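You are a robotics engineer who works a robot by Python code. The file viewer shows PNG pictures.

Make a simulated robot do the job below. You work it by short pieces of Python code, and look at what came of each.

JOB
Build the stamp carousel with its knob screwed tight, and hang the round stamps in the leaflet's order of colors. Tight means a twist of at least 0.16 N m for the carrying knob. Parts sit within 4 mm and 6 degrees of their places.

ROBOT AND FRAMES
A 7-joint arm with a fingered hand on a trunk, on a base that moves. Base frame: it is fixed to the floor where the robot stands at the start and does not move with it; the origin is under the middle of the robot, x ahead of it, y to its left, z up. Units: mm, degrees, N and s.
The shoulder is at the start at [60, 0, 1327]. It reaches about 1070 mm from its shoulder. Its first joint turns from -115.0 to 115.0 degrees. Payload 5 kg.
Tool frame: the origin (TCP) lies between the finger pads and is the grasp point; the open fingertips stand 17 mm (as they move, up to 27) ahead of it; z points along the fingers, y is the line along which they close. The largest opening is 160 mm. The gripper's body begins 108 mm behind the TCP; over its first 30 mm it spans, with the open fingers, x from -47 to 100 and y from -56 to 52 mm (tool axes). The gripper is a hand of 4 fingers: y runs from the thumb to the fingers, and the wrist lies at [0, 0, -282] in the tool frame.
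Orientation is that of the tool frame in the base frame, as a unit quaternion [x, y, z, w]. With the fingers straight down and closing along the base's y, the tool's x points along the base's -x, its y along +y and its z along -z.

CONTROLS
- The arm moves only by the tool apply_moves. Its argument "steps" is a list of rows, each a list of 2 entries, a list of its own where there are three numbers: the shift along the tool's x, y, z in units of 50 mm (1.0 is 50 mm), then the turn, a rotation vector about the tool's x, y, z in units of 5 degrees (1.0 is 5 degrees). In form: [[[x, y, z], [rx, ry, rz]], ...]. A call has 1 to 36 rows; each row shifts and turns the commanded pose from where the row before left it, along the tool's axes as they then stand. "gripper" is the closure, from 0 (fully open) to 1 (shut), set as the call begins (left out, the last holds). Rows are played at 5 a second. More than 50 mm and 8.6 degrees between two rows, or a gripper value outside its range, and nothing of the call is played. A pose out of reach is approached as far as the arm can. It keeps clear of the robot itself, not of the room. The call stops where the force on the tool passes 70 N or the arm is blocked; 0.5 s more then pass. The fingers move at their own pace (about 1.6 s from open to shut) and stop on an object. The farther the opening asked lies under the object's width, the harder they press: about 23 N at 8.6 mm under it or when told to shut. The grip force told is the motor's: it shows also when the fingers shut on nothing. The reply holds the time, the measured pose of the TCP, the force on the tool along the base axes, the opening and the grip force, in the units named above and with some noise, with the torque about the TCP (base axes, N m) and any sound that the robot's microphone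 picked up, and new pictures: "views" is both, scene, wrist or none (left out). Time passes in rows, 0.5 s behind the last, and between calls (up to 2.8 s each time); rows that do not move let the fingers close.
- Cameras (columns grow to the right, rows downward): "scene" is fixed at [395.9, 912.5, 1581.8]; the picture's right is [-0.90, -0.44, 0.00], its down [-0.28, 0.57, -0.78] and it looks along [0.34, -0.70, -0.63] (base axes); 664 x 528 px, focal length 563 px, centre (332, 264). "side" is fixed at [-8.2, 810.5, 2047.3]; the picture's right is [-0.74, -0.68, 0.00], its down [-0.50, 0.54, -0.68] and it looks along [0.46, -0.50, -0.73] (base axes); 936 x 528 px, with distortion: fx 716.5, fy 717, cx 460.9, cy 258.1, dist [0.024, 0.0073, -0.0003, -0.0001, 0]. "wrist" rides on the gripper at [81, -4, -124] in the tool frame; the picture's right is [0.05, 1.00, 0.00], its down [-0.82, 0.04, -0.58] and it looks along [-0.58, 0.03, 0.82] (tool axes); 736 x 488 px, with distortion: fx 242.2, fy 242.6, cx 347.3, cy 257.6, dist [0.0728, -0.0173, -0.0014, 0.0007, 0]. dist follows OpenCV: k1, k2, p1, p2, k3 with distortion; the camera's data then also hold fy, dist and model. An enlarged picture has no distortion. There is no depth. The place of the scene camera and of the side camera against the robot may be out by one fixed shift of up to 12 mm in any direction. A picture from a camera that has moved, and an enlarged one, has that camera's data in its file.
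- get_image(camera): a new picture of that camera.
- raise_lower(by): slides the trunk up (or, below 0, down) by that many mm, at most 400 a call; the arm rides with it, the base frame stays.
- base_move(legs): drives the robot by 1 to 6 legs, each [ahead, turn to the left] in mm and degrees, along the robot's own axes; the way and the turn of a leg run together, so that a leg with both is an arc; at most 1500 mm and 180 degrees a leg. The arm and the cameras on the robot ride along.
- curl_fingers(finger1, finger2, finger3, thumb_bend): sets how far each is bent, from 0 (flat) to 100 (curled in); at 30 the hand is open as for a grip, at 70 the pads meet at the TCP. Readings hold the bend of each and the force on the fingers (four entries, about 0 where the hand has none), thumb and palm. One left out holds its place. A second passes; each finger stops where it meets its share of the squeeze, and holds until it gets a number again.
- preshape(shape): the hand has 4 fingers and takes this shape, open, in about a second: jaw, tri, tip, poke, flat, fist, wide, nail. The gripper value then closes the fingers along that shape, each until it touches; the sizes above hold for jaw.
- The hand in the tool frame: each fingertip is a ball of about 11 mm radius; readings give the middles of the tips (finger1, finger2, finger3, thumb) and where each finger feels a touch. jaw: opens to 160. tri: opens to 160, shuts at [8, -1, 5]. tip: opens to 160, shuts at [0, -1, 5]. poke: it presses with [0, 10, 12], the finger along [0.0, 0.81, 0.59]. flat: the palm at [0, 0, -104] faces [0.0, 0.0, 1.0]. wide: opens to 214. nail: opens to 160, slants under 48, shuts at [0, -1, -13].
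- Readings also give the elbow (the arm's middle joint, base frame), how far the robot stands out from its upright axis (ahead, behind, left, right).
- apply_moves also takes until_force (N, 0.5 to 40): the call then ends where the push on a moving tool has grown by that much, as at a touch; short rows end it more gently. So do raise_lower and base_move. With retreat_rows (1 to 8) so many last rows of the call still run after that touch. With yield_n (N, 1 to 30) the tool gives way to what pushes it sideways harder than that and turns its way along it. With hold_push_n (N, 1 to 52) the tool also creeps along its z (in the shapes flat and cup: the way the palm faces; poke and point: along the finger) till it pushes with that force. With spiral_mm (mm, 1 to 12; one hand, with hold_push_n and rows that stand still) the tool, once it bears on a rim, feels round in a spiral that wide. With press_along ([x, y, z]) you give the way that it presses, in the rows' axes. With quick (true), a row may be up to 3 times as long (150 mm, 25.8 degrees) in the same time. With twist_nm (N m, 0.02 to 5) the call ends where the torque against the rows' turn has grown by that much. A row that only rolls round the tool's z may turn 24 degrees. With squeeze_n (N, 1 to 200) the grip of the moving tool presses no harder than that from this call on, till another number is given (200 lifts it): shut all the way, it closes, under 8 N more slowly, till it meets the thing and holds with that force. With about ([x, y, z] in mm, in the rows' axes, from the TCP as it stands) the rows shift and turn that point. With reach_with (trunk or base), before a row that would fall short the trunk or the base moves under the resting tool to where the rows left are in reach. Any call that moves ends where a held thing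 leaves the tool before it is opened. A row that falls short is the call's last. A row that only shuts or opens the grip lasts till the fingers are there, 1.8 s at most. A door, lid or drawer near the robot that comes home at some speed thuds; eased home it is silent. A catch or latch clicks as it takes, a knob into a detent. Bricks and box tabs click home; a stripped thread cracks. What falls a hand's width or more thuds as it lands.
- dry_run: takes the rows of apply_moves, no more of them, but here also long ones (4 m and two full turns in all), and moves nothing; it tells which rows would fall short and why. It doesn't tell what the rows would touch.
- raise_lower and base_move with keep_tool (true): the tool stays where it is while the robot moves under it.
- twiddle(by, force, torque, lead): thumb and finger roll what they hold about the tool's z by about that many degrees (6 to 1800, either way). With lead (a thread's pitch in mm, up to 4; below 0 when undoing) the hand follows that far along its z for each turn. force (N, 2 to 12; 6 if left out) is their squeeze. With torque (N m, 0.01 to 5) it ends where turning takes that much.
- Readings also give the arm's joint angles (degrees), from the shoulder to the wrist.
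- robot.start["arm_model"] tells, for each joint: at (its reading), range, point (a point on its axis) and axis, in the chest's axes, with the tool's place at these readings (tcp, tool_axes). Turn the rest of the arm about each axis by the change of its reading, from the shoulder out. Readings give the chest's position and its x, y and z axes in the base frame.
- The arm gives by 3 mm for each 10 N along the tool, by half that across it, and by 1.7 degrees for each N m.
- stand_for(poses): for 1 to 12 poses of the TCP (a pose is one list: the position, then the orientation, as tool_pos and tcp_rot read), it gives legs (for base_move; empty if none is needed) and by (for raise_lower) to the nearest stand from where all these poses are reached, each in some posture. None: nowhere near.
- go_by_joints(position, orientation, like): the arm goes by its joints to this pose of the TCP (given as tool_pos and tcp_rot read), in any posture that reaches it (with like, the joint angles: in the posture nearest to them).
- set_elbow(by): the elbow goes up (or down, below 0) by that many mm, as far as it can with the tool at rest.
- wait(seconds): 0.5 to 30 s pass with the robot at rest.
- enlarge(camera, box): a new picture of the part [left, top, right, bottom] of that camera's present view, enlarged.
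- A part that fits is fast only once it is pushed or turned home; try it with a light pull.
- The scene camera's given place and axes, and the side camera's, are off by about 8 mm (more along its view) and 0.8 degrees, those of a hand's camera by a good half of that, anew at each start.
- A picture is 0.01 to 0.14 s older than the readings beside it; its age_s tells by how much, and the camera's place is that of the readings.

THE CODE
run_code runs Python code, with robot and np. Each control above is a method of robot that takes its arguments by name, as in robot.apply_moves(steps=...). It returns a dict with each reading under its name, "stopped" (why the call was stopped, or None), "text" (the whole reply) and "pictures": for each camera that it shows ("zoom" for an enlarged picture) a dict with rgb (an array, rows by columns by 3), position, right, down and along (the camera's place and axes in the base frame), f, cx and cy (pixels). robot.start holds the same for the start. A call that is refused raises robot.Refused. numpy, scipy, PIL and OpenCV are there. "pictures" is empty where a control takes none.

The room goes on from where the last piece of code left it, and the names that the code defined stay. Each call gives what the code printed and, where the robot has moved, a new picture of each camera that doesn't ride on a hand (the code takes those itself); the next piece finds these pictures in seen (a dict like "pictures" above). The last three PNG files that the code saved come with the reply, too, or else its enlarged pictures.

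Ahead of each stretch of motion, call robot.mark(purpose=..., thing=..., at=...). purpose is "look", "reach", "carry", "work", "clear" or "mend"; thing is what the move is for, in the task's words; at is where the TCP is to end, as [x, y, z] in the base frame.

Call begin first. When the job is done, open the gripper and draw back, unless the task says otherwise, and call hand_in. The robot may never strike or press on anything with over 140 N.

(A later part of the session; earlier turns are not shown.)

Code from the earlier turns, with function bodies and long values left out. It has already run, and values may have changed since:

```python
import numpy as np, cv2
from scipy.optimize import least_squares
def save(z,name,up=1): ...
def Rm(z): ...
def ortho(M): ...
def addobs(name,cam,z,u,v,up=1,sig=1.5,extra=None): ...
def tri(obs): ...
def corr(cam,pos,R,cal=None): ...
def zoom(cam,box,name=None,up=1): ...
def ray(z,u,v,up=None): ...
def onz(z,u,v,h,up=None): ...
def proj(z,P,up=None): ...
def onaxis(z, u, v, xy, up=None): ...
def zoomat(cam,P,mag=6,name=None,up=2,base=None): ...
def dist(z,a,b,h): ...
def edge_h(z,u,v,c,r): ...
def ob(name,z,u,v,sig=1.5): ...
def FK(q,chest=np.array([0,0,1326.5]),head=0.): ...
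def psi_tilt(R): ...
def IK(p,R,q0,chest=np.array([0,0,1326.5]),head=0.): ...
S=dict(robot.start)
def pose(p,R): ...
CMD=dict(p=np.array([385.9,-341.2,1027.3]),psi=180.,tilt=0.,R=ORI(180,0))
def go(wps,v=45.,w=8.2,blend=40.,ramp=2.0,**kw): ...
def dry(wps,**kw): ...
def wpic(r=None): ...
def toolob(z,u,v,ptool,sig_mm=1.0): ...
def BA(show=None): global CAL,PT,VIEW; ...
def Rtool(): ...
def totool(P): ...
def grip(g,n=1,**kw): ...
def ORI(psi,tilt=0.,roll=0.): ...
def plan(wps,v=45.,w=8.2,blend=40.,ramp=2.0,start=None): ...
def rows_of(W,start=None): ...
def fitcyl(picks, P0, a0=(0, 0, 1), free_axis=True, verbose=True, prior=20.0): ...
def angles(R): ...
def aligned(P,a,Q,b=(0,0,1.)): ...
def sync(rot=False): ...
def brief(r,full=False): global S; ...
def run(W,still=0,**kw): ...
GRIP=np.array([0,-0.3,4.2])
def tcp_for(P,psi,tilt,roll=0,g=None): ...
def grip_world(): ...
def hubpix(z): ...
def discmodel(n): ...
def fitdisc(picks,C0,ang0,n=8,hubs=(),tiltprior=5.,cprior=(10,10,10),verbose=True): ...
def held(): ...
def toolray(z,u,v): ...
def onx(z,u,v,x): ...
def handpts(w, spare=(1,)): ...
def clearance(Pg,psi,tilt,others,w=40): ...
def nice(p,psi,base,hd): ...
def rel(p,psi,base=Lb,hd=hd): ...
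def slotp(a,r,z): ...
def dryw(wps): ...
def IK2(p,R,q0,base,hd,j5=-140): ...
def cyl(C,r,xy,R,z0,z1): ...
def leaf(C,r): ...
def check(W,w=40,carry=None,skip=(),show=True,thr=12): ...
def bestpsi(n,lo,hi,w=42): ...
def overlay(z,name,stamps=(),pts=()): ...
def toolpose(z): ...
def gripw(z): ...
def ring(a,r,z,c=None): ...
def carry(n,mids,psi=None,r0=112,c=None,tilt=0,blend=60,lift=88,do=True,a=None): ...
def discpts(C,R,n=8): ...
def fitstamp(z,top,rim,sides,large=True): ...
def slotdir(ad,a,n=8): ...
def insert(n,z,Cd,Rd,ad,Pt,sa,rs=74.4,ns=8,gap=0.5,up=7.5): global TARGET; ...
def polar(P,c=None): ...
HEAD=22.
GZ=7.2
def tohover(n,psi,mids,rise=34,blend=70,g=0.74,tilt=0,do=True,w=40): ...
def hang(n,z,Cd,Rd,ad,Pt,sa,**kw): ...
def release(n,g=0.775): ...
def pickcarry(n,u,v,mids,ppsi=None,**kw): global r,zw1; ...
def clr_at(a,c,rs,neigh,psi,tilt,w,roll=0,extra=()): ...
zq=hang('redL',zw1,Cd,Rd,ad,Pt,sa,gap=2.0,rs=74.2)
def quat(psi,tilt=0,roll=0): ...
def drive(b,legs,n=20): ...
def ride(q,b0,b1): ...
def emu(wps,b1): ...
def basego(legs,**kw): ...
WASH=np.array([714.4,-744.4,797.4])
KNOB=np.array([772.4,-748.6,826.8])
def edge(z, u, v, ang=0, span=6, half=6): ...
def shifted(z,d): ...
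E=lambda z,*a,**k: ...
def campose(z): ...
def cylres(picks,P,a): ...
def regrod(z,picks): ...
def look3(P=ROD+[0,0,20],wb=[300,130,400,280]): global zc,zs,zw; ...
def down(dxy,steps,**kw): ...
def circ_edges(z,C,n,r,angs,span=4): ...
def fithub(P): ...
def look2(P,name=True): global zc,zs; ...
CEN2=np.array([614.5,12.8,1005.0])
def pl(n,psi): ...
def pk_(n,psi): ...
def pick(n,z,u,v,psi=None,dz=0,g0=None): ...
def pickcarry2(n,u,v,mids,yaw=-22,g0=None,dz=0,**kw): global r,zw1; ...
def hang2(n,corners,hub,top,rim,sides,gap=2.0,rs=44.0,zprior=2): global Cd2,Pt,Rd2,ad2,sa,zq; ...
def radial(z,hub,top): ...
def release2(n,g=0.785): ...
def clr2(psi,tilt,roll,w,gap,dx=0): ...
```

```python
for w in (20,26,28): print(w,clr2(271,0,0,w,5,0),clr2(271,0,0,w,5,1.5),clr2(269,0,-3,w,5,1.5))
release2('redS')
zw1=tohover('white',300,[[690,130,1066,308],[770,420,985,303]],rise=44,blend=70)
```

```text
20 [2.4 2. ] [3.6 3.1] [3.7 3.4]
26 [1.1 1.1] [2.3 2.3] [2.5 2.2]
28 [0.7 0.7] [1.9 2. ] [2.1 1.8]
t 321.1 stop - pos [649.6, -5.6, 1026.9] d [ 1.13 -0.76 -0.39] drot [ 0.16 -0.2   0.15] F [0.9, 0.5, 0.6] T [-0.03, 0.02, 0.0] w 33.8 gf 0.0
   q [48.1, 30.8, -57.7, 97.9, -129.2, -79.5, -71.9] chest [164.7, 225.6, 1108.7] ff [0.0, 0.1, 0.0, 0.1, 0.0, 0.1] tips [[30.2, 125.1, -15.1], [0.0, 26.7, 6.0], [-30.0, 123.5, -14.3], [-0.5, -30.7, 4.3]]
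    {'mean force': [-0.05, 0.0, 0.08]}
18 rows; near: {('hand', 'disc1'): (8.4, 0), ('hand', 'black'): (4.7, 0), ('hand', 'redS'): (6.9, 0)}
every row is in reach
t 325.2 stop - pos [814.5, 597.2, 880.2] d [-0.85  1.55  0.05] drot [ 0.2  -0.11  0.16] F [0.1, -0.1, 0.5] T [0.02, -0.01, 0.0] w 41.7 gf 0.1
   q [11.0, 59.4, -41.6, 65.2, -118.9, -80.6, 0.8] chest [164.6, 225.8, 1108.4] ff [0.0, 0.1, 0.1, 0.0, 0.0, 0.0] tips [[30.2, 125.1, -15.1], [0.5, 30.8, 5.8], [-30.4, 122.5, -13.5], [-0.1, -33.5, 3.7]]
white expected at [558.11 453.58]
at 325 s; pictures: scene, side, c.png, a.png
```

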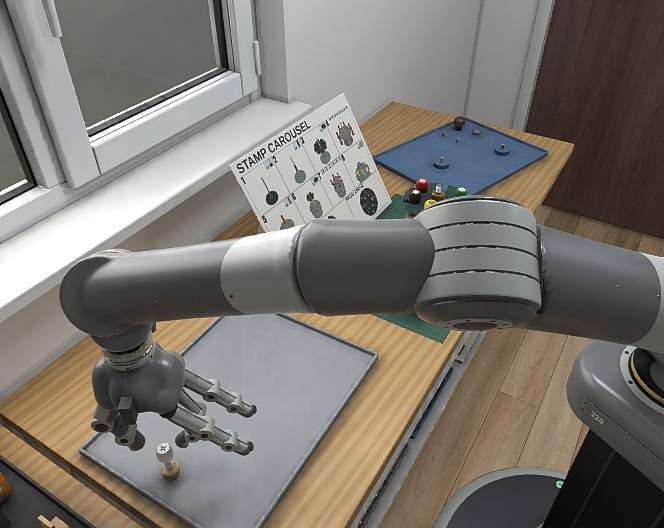

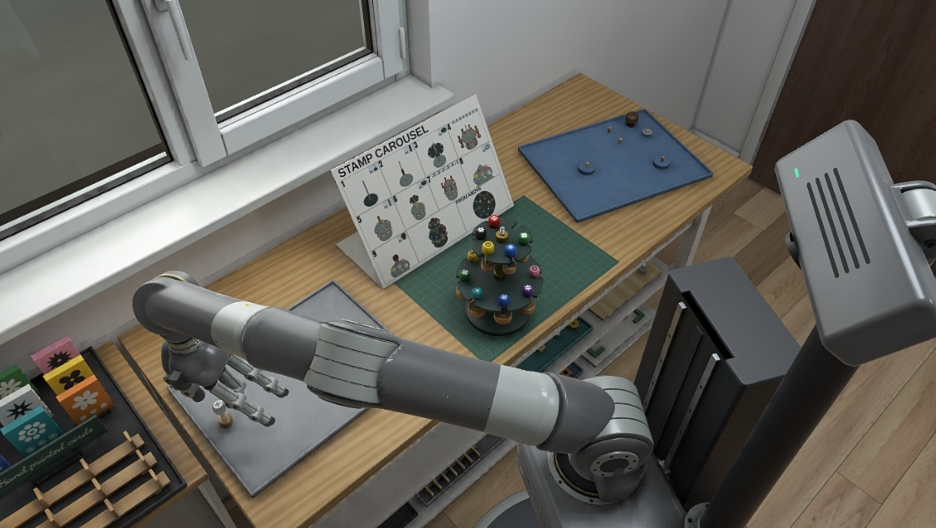

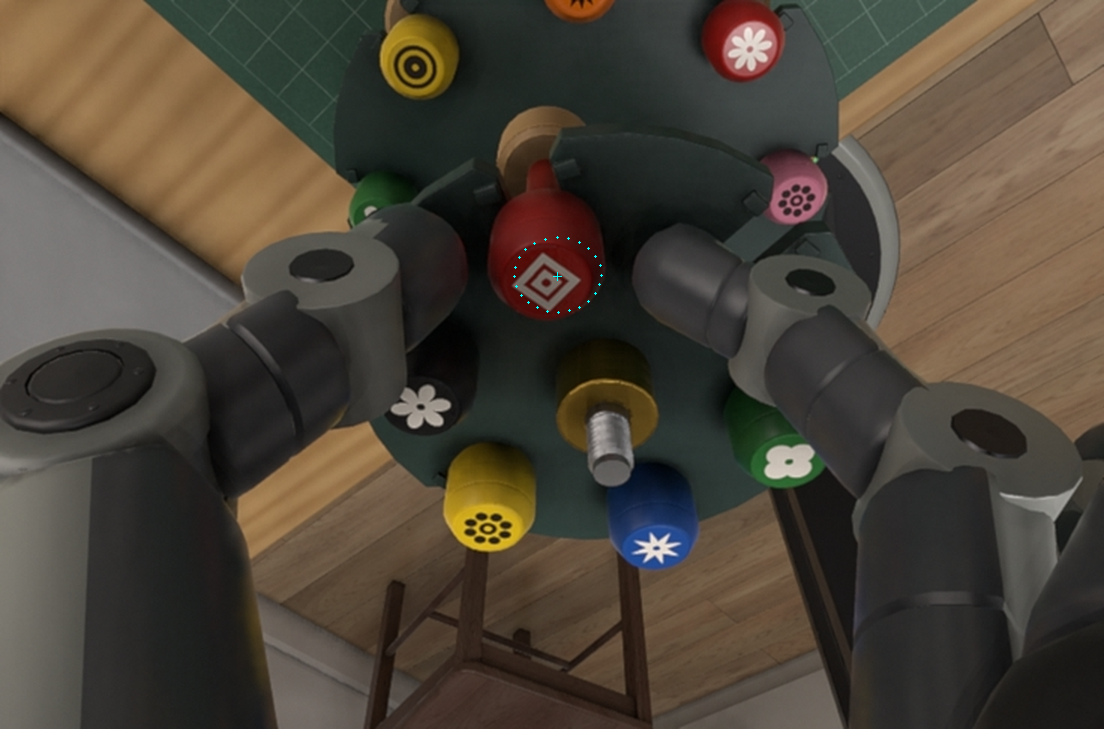

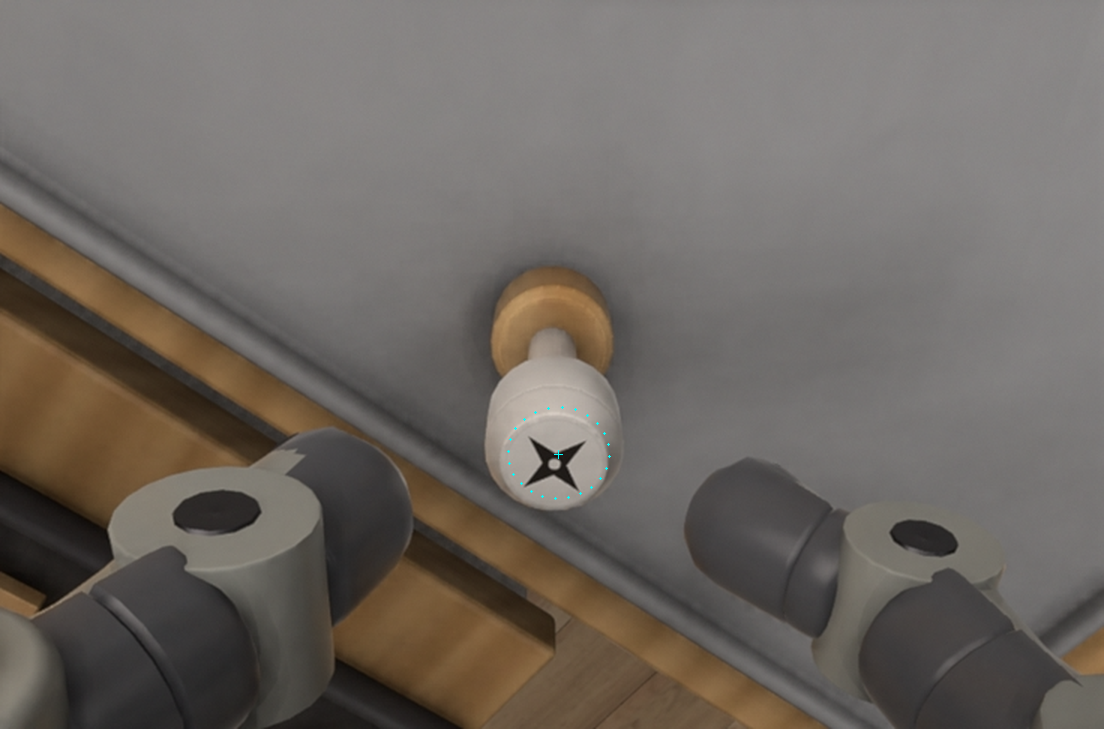

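```python
pickcarry2('white',554,459,[list(ring(40,150,1072,CEN2))+[298],list(ring(-15,112,1066,CEN2))+[290],list(ring(-55,105,1048,CEN2))+[280]],yaw=-1,blend=40)
```

```text
picture pose [815.53 597.97 878.12] reading [814.77 597.37 876.  ]
white seen at [815.95 596.55 857.06] move [  0.42  -1.43 -28.27]
4 rows; near: {}
t 326.6 stop - pos [816.4, 596.9, 851.8] d [ 0.63  2.68 -0.09] drot [ 0.14 -0.21  0.16] F [0.6, -0.1, -0.2] T [0.01, 0.02, 0.0] w 41.7 gf 0.1
   q [11.2, 61.6, -41.3, 65.6, -118.4, -77.9, -1.0] chest [164.7, 225.8, 1108.4] ff [0.0, 0.0, 0.0, 0.1, 0.0, 0.0] tips [[30.2, 125.1, -15.1], [0.5, 30.8, 5.8], [-30.4, 122.5, -13.5], [-0.1, -33.5, 3.7]]
err [ 1.49  1.12 -0.13]
t 328.3 stop - pos [816.6, 597.0, 851.9] d [0.83 2.78 0.01] drot [ 0.14 -0.21  0.16] F [0.4, 0.9, -1.4] T [0.0, 0.01, 0.02] w 21.6 gf 7.8
   q [11.2, 61.6, -41.3, 65.6, -118.4, -77.9, -1.0] chest [164.7, 225.8, 1108.3] ff [0.0, 6.4, 0.0, 0.0, 6.4, 0.0] tips [[29.4, 114.3, -6.3], [0.4, 20.6, 5.8], [-30.6, 107.0, -0.6], [0.5, -22.9, 4.2]]
    {'mean force': [-0.02, -0.1, 0.2], 'touch': [None, [-0.7, 10.8, 5.8], None, [-1.3, -11.6, 3.1]]}
21 rows; near: {('hand', 'rod'): (11.3, 16)}
every row is in reach
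t 333.2 stop - pos [619.7, -71.6, 1032.7] d [ 2.28 -0.46 -1.3 ] drot [0.16 0.16 0.1 ] F [0.0, 0.6, -0.9] T [-0.04, -0.04, -0.01] w 21.2 gf 8.8
   q [54.7, 34.9, -61.8, 94.5, -123.6, -83.8, -41.1] chest [164.8, 224.2, 1108.9] ff [0.0, 6.3, 0.0, 0.1, 6.3, 0.0] tips [[29.1, 95.2, 3.5], [0.4, 20.6, 5.8], [-30.3, 100.7, 2.8], [0.5, -22.9, 4.2]]
    {'touch': [None, [-0.8, 11.2, 5.8], None, [-0.6, -12.0, 3.0]]}
at 333 s; pictures: scene, side, a.png
```

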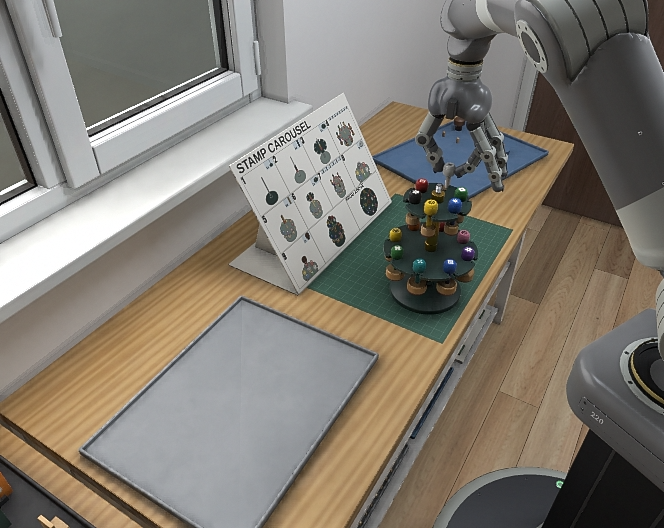

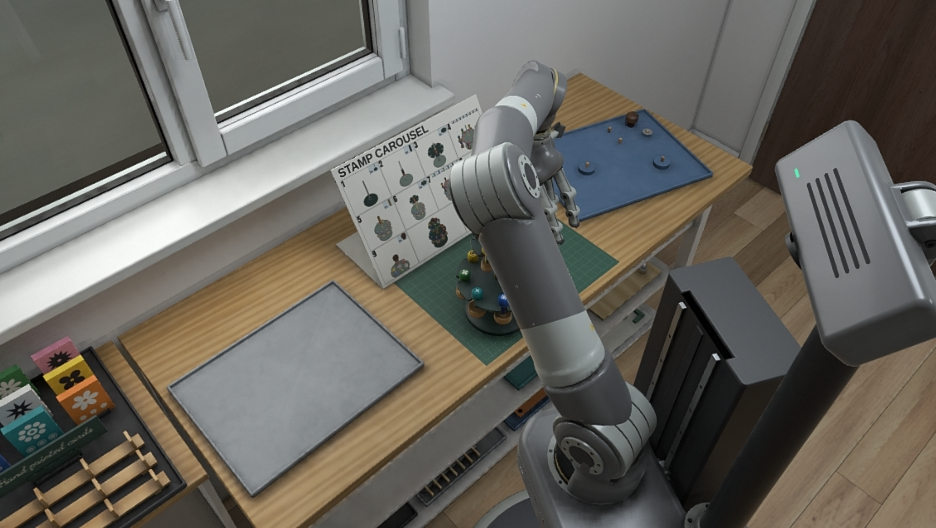

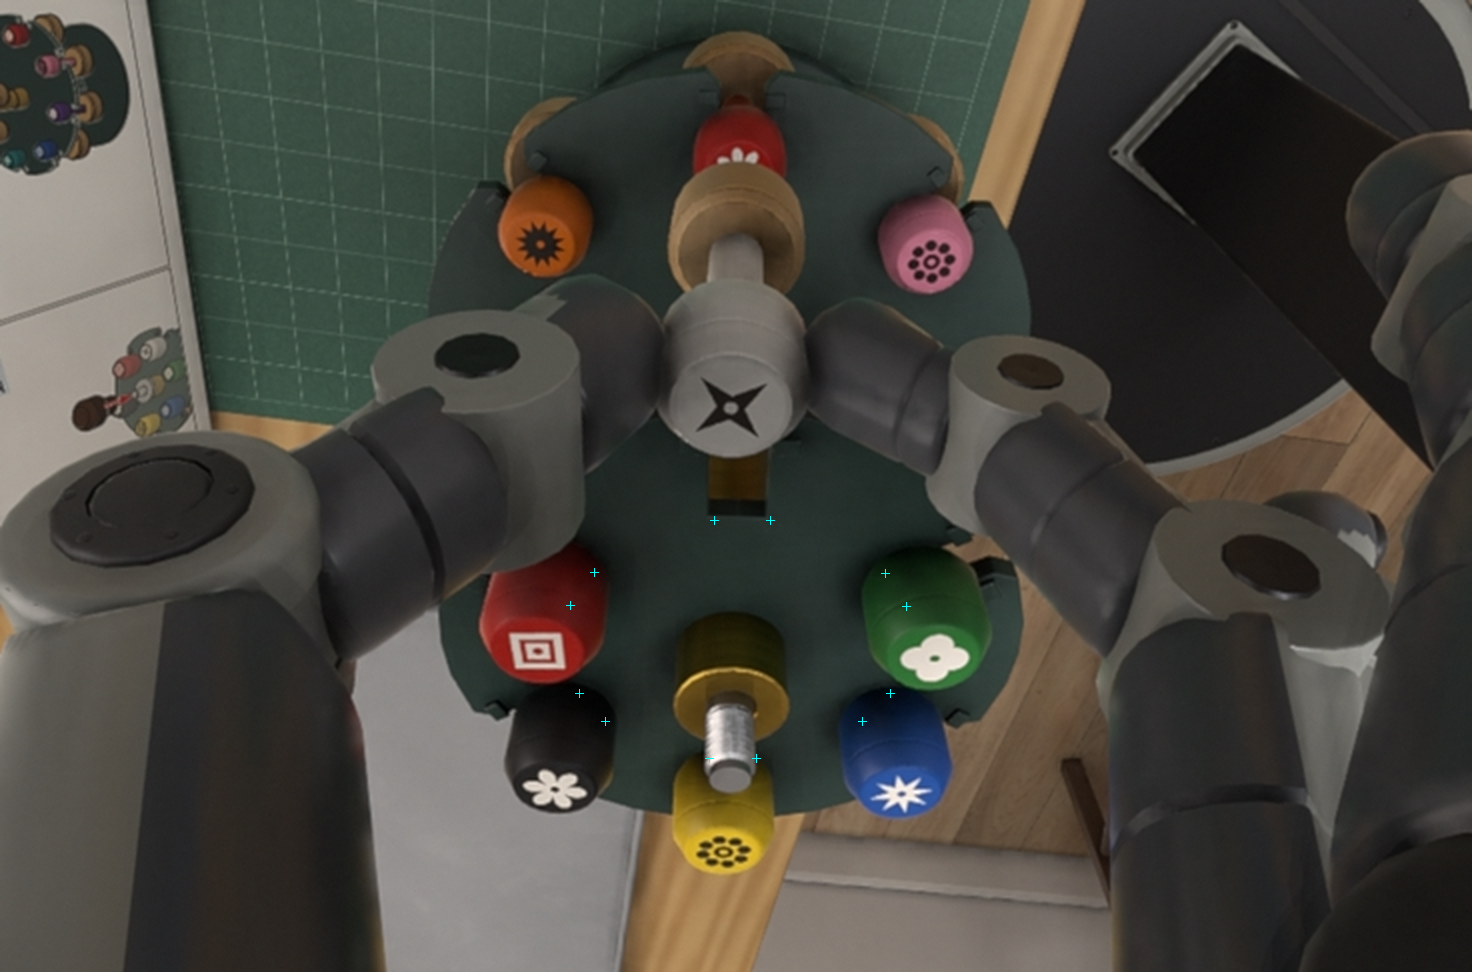

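```python
hang2('white',[(708,516),(767,516)],(731,704),(731,408),(737,162),[(668,245),(805,243)],gap=4.0,rs=45.2,zprior=1.2)
```

```text
C [ 615.58   14.13 1004.48] ang 32.3 normal lean [-0.12  0.74] idx [9, 8] maxres [0.22 0.22 0.18]
stamp top [ 622.06  -69.69 1035.27] lean [1.53 0.05] res [-0.02  0.09  0.09]
7 rows; near: {('hand', 'greenS'): (2.6, 6)}
t 335.7 stop - pos [615.8, -33.0, 1028.6] d [ 2.38 -0.54 -1.18] drot [0.16 0.33 0.1 ] F [1.0, -0.1, 0.3] T [-0.01, -0.03, 0.02] w 21.2 gf 8.2
   q [47.6, 31.9, -64.2, 100.1, -126.1, -80.7, -39.3] chest [164.7, 224.2, 1108.9] ff [0.1, 6.2, 0.0, 0.2, 6.3, 0.1] tips [[29.1, 95.2, 3.5], [0.4, 20.6, 5.8], [-30.3, 100.7, 2.8], [0.5, -22.9, 4.2]]
    {'touch': [None, [-0.8, 11.1, 6.3], None, [-1.0, -11.4, 3.2]]}
err [-1.24 -0.3   0.24] radial 0.2579502815379462
at 336 s; pictures: scene, side, b.png
```

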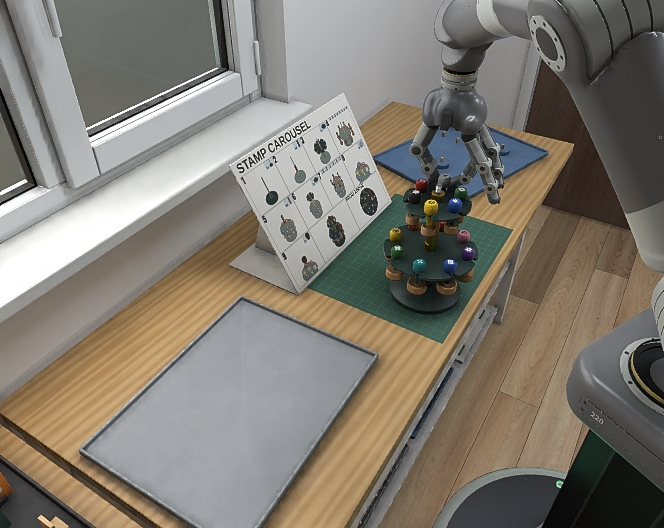

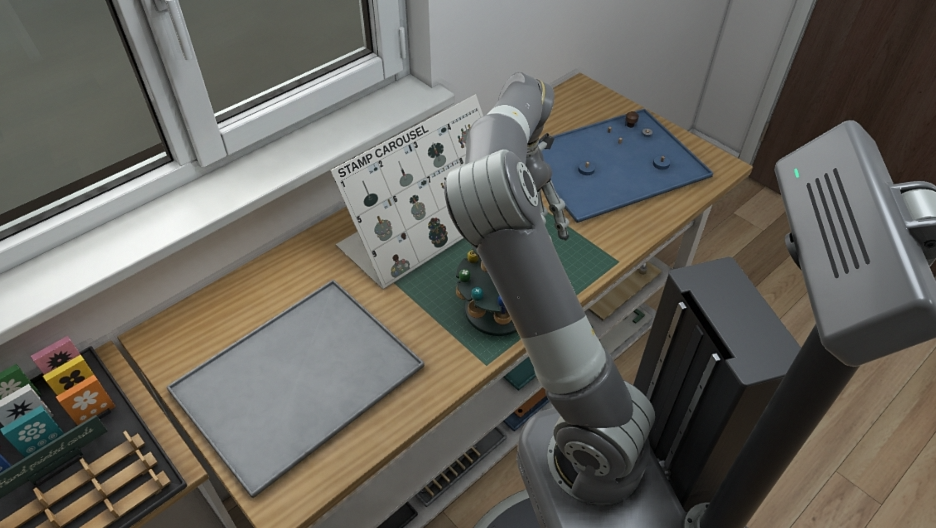

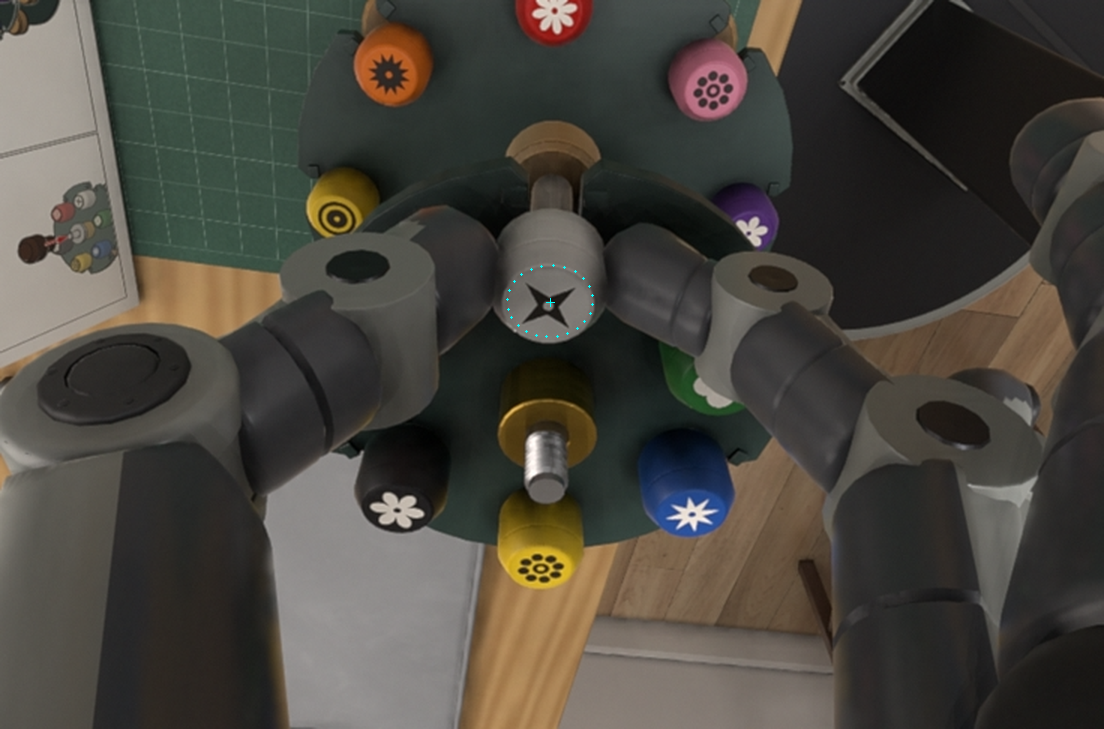

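```python
rr=radial(zq,(547.5,432),(548,306))
if 39.5<rr<45:
    z=release2('white',g=0.832)
    zc=zoomat('scene',CEN2+[0,0,10],6,'b.png',1.6)
```

```text
radius 41.4 angle 274.4 hub [ 615.25   10.11 1024.69]
t 336.8 stop - pos [615.9, -33.1, 1028.8] d [ 2.48 -0.64 -0.98] drot [0.24 0.25 0.1 ] F [-0.3, 0.4, 0.4] T [-0.02, 0.04, 0.0] w 25.8 gf 0.0
   q [47.6, 31.9, -64.2, 100.0, -126.1, -80.7, -39.3] chest [164.7, 224.1, 1108.9] ff [0.0, 0.0, 0.1, 0.0, 0.0, 0.1] tips [[30.1, 107.2, -1.7], [-0.2, 23.1, 5.4], [-30.2, 109.9, -3.1], [0.1, -25.0, 3.8]]
    {'mean force': [0.03, -0.13, -0.16]}
at 337 s; pictures: scene, side, c.png, b.png
```

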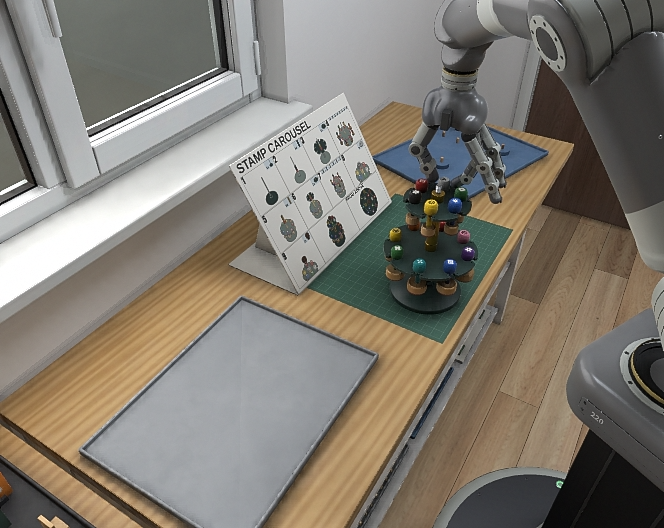

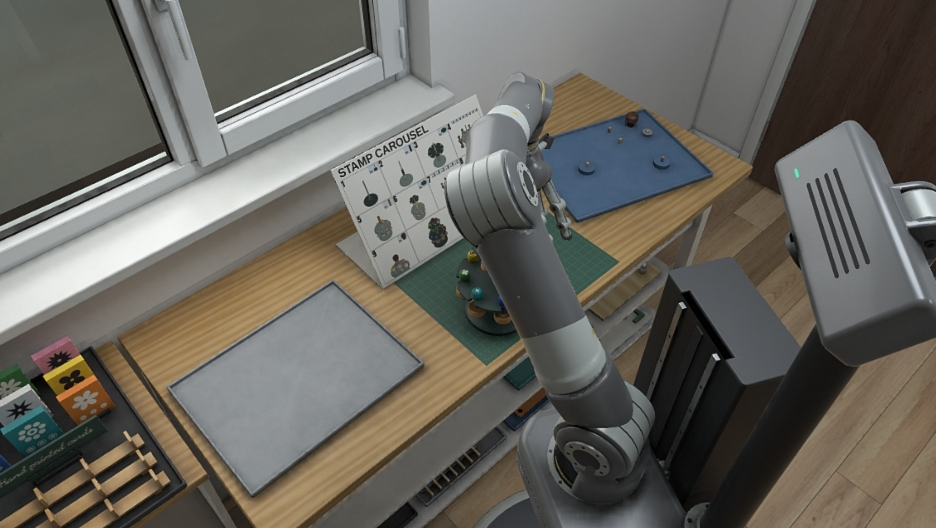

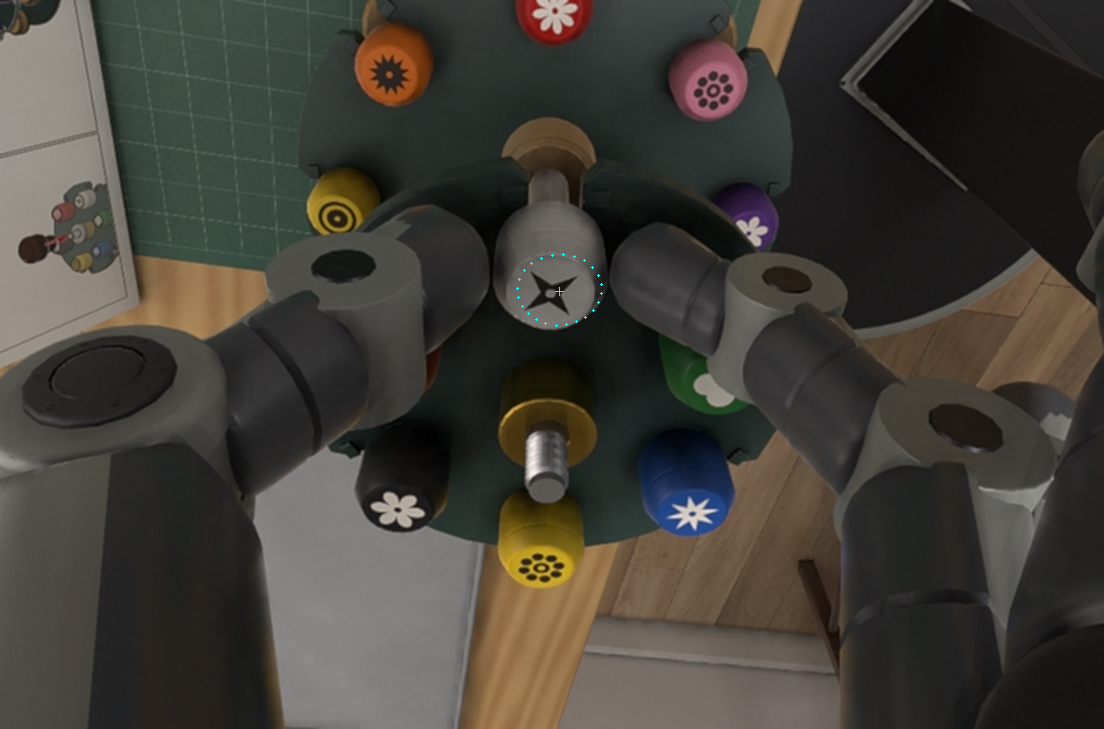

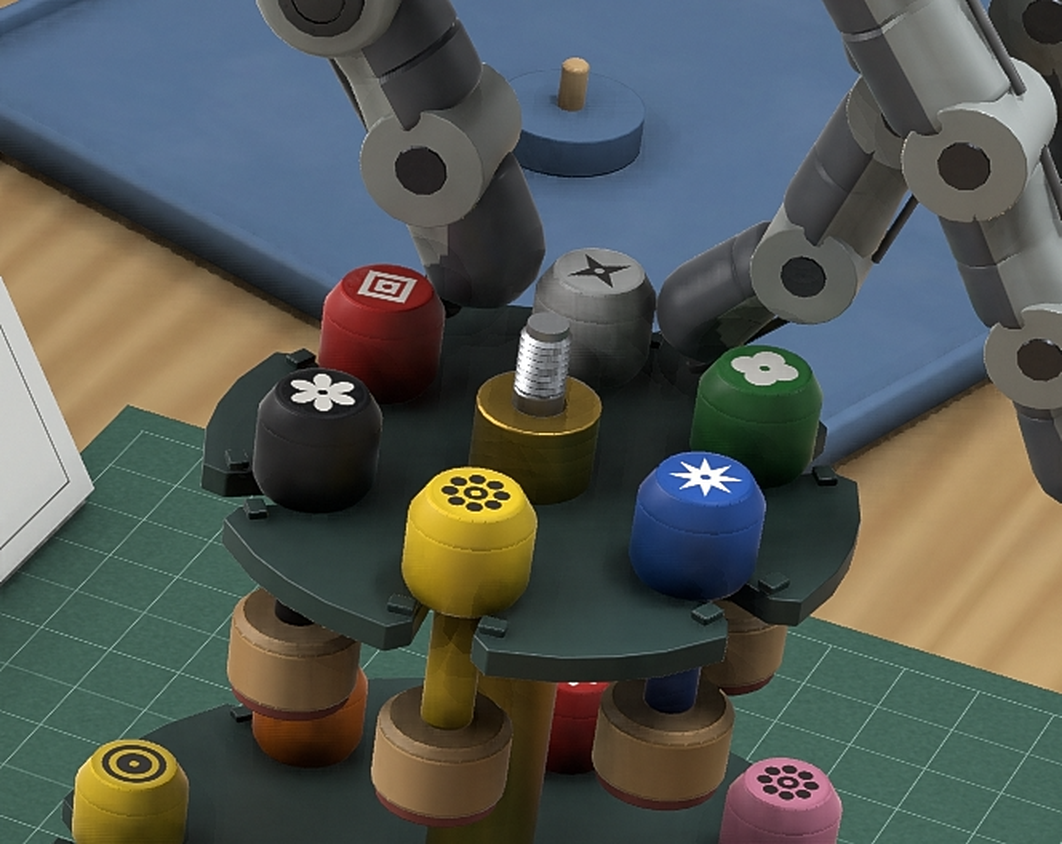

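```python
W=plan([list(CMD['p']+[0,0,32]),[617,-85,1080]],blend=12,v=30); check(W,w=26,thr=4)
robot.mark(purpose='clear',thing='white stamp',at=[617,-85,1080])
r=run(W)
b0=S['robot x, y, heading']; print(b0); q0=np.r_[CMD['p'],CMD['psi'],0,0]
for d1 in (350,420,480):
    hf=73
    s=least_squares(lambda x:drive(b0,[[-d1,x[0]],[-x[1],hf-b0[2]-x[0]]])[-1][:2]-[110,-420],[40,300])
    legs=[[-d1,round(s.x[0],1)],[-round(s.x[1]),round(hf-b0[2]-s.x[0],1)]]; B=drive(b0,legs,10)
    Wb=np.array([ride(q0,b0,b) for b in B[1:]]); c=check(Wb,thr=200,show=False)
    print(legs,'rod',c.get(('hand','rod')),'leaf',c.get(('hand','leaf')),'gap',round(min(505+.095*y-x for x,y,h in B)),'max y',Wb[:,1].max().round(),'end',Wb[-1,:4].round())
```

```text
5 rows; near: {('hand', 'greenS'): (2.3, 0), ('hand', 'white'): (-0.7, 0)}
t 338.2 stop - pos [620.4, -86.3, 1078.6] d [ 3.4 -1.3 -1.4] drot [0.24 0.25 0.26] F [-0.2, -0.7, 0.7] T [-0.01, -0.02, 0.03] w 27.5 gf 0.1
   q [57.0, 33.7, -62.2, 88.2, -122.6, -91.7, -36.9] chest [164.8, 224.2, 1108.9] ff [0.0, 0.0, 0.0, 0.0, 0.1, 0.0] tips [[30.0, 124.3, -14.7], [0.1, 24.1, 6.2], [-30.3, 124.2, -14.8], [0.0, -25.8, 3.5]]
[165.6, 227.2, 59.4]
[[-350, np.float64(44.9)], [-313, np.float64(-31.3)]] rod (48.7, 9) leaf None gap 344 max y -13.0 end [ 622. -617. 1080.  285.]
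[[-420, np.float64(46.3)], [-245, np.float64(-32.7)]] rod (71.4, 9) leaf None gap 347 max y -67.0 end [ 622. -617. 1080.  285.]
[[-480, np.float64(47.5)], [-187, np.float64(-33.9)]] rod (92.5, 0) leaf None gap 349 max y -89.0 end [ 622. -618. 1080.  285.]
at 338 s; pictures: scene, side
```

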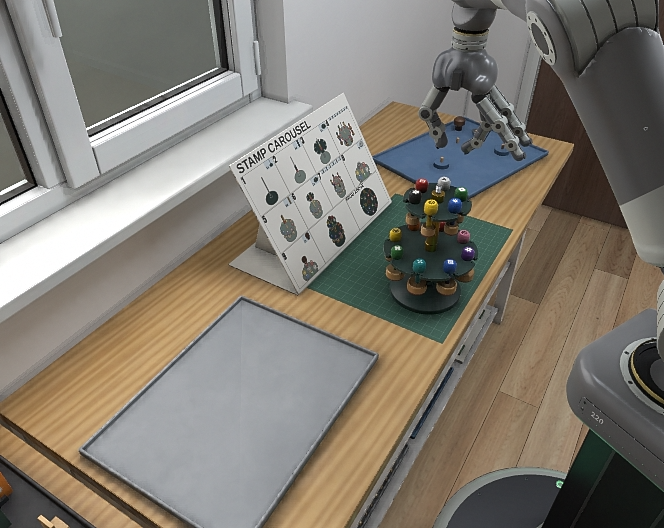

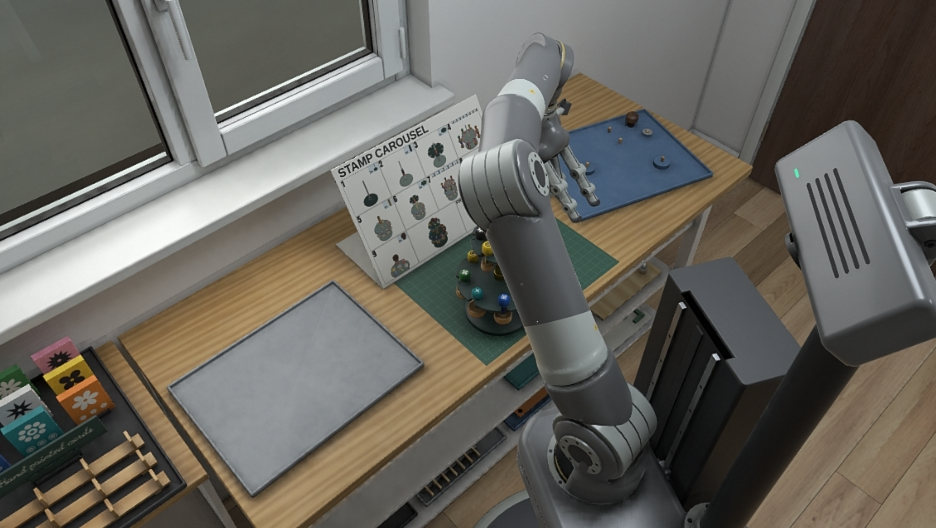

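```python
robot.mark(purpose='reach',thing='washer',at=[715,-744,790])
r=basego([[-470,47.3],[-197,-33.7]])
r=brief(robot.preshape(shape='nail'))
CMD['p']=np.array(S['tool_pos'])-[0.5,0.5,0]
zt1=zoom('wrist',[200,0,500,200],None,1.5); overlay(zt1,'a.png',pts=[WASH,KNOB])
zs=zoomat('side',CEN2-[0,0,60],4,'b.png',1.4); zc=zoomat('scene',(WASH+KNOB)/2,6,'c.png',1.6)
```

```text
base [107.6, -429.3, 73.1]
t 342.9 stop - pos [623.3, -624.7, 1079.1] d [ 3.2   1.01 -0.9 ] drot [ 0.14  0.18 -0.2 ] F [0.5, 0.7, -1.2] T [0.02, -0.01, -0.01] w 27.5 gf 0.1
   q [56.8, 33.6, -62.3, 88.4, -122.7, -91.5, -37.0] chest [108.2, -428.3, 1107.4] ff [0.1, 0.1, 0.0, 0.1, 0.0, 0.0] tips [[30.0, 124.3, -14.7], [0.1, 24.1, 6.2], [-30.3, 124.2, -14.8], [0.0, -25.8, 3.5]]
t 343.8 stop - pos [623.4, -624.5, 1079.1] d [ 3.3   1.21 -0.9 ] drot [ 0.05  0.25 -0.2 ] F [0.3, -0.4, 0.6] T [-0.01, 0.01, -0.01] w 158.8 gf 0.1
   q [56.8, 33.6, -62.3, 88.4, -122.7, -91.5, -37.0] chest [108.3, -428.0, 1107.4] ff [0.0, 0.0, 0.1, 0.0, 0.0, 0.0] tips [[30.0, 124.3, -14.7], [0.5, 89.3, 7.0], [-30.3, 124.2, -14.8], [0.1, -86.7, 6.4]]
at 344 s; pictures: scene, side, a.png, b.png, c.png
```

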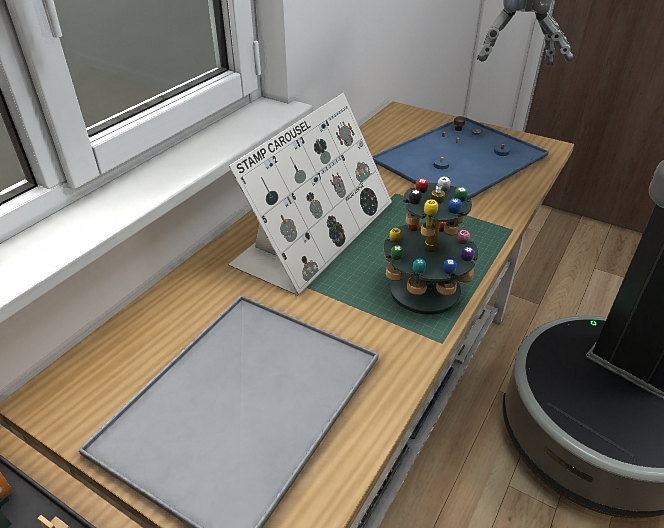

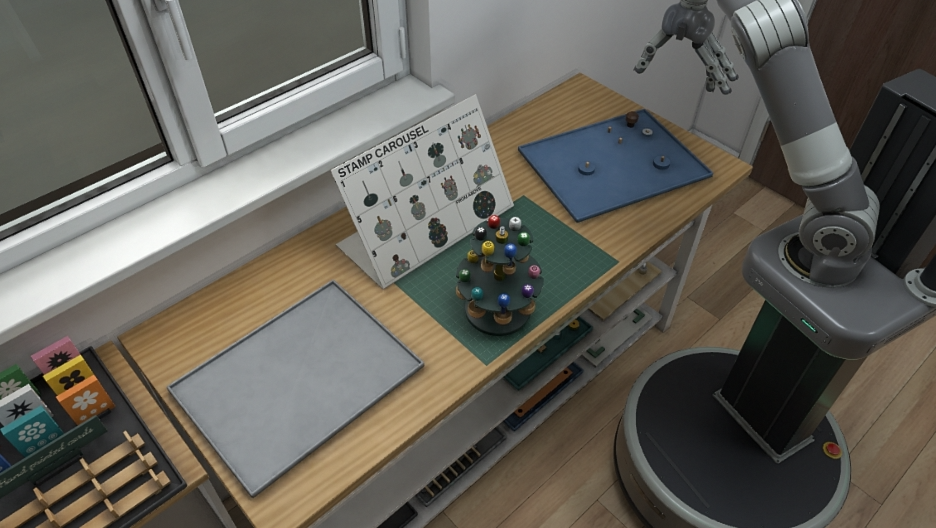

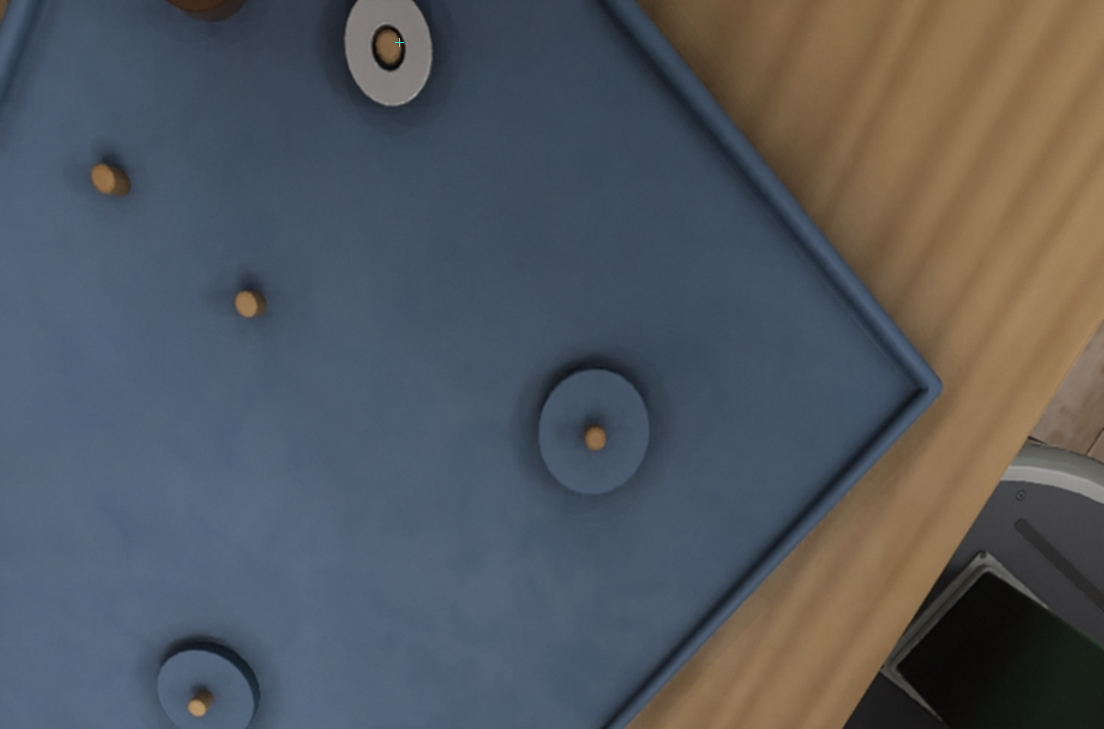

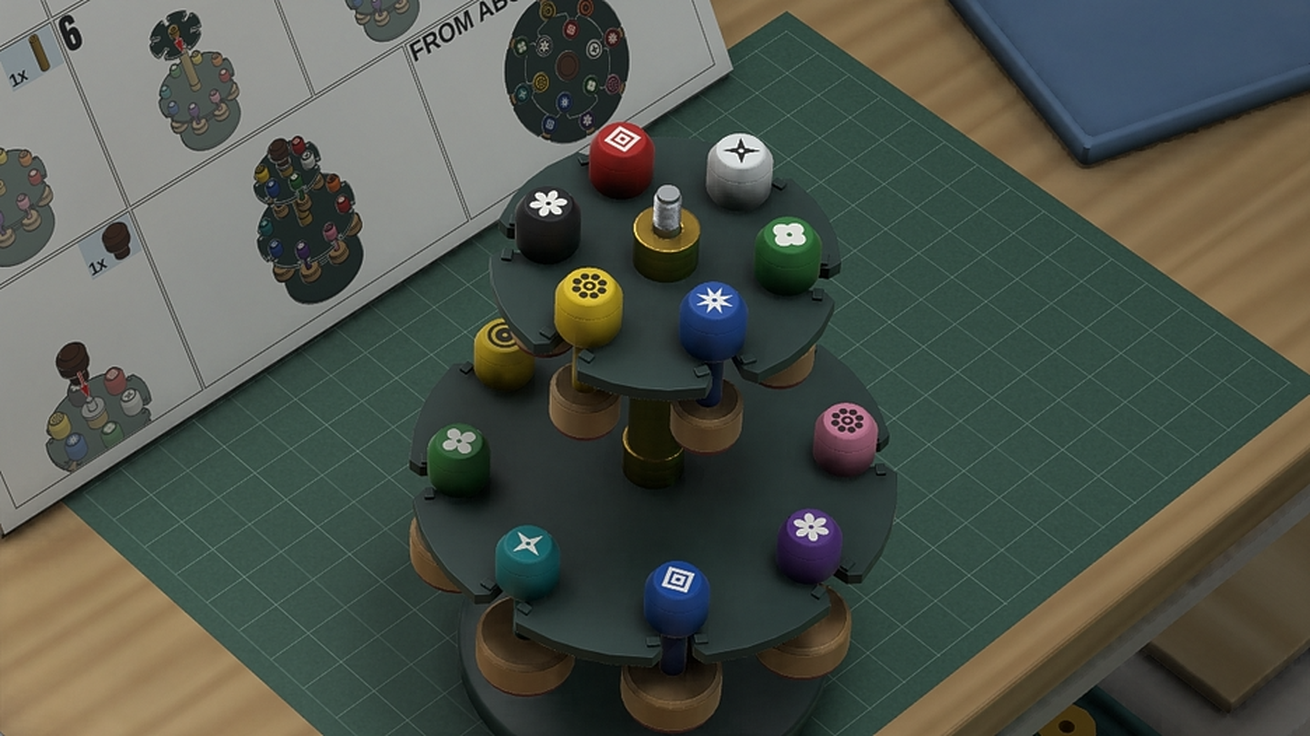

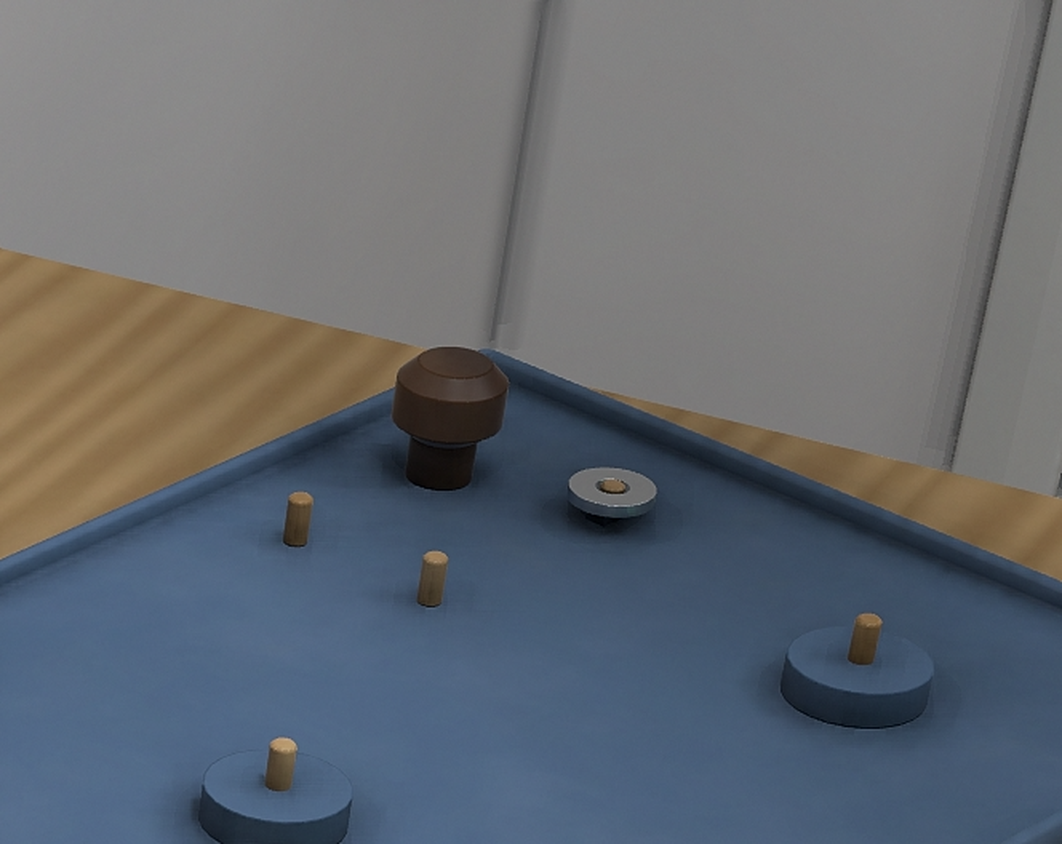

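```python
WASH=onz(zt1,388.5,46,797.4)*0.5+np.array([715.5,-744.2,797.4])*0.5; print(WASH)
H=np.r_[WASH[:2]+[-0.5,-0.5],812]
W=plan([list(H+[0,0,60])+[342,0,0],list(H)],blend=50,v=40); print(len(W),robot.dry_run(steps=rows_of(W))['text'].split('\n')[0])
r=run(W,still=1,views='wrist',gripper=0.755)
zw1=zoom('wrist',[260,140,440,320],None,1.5); overlay(zw1,'a.png',pts=[WASH])
zs=zoomat('side',WASH+[0,0,20],6,'b.png',1.6); zc=zoomat('scene',WASH+[0,0,20],6,'c.png',1.8)
```

```text
[ 716.42 -743.4   797.4 ]
11 every row is in reach
t 346.7 stop - pos [714.7, -741.0, 810.6] d [-1.22  2.9  -1.4 ] drot [ 0.26  0.19 -0.19] F [0.3, 0.7, 0.1] T [0.01, -0.03, 0.0] w 39.3 gf 0.1
   q [83.6, 65.4, -42.0, 65.9, -116.0, -75.3, -104.7] chest [108.4, -428.1, 1107.4] ff [0.1, 0.1, 0.1, 0.0, 0.1, 0.0] tips [[30.0, 124.3, -14.7], [0.6, 29.8, -10.9], [-29.5, 123.3, -12.1], [-0.4, -33.7, -14.3]]
at 347 s; pictures: scene, side, a.png, b.png, c.png
```

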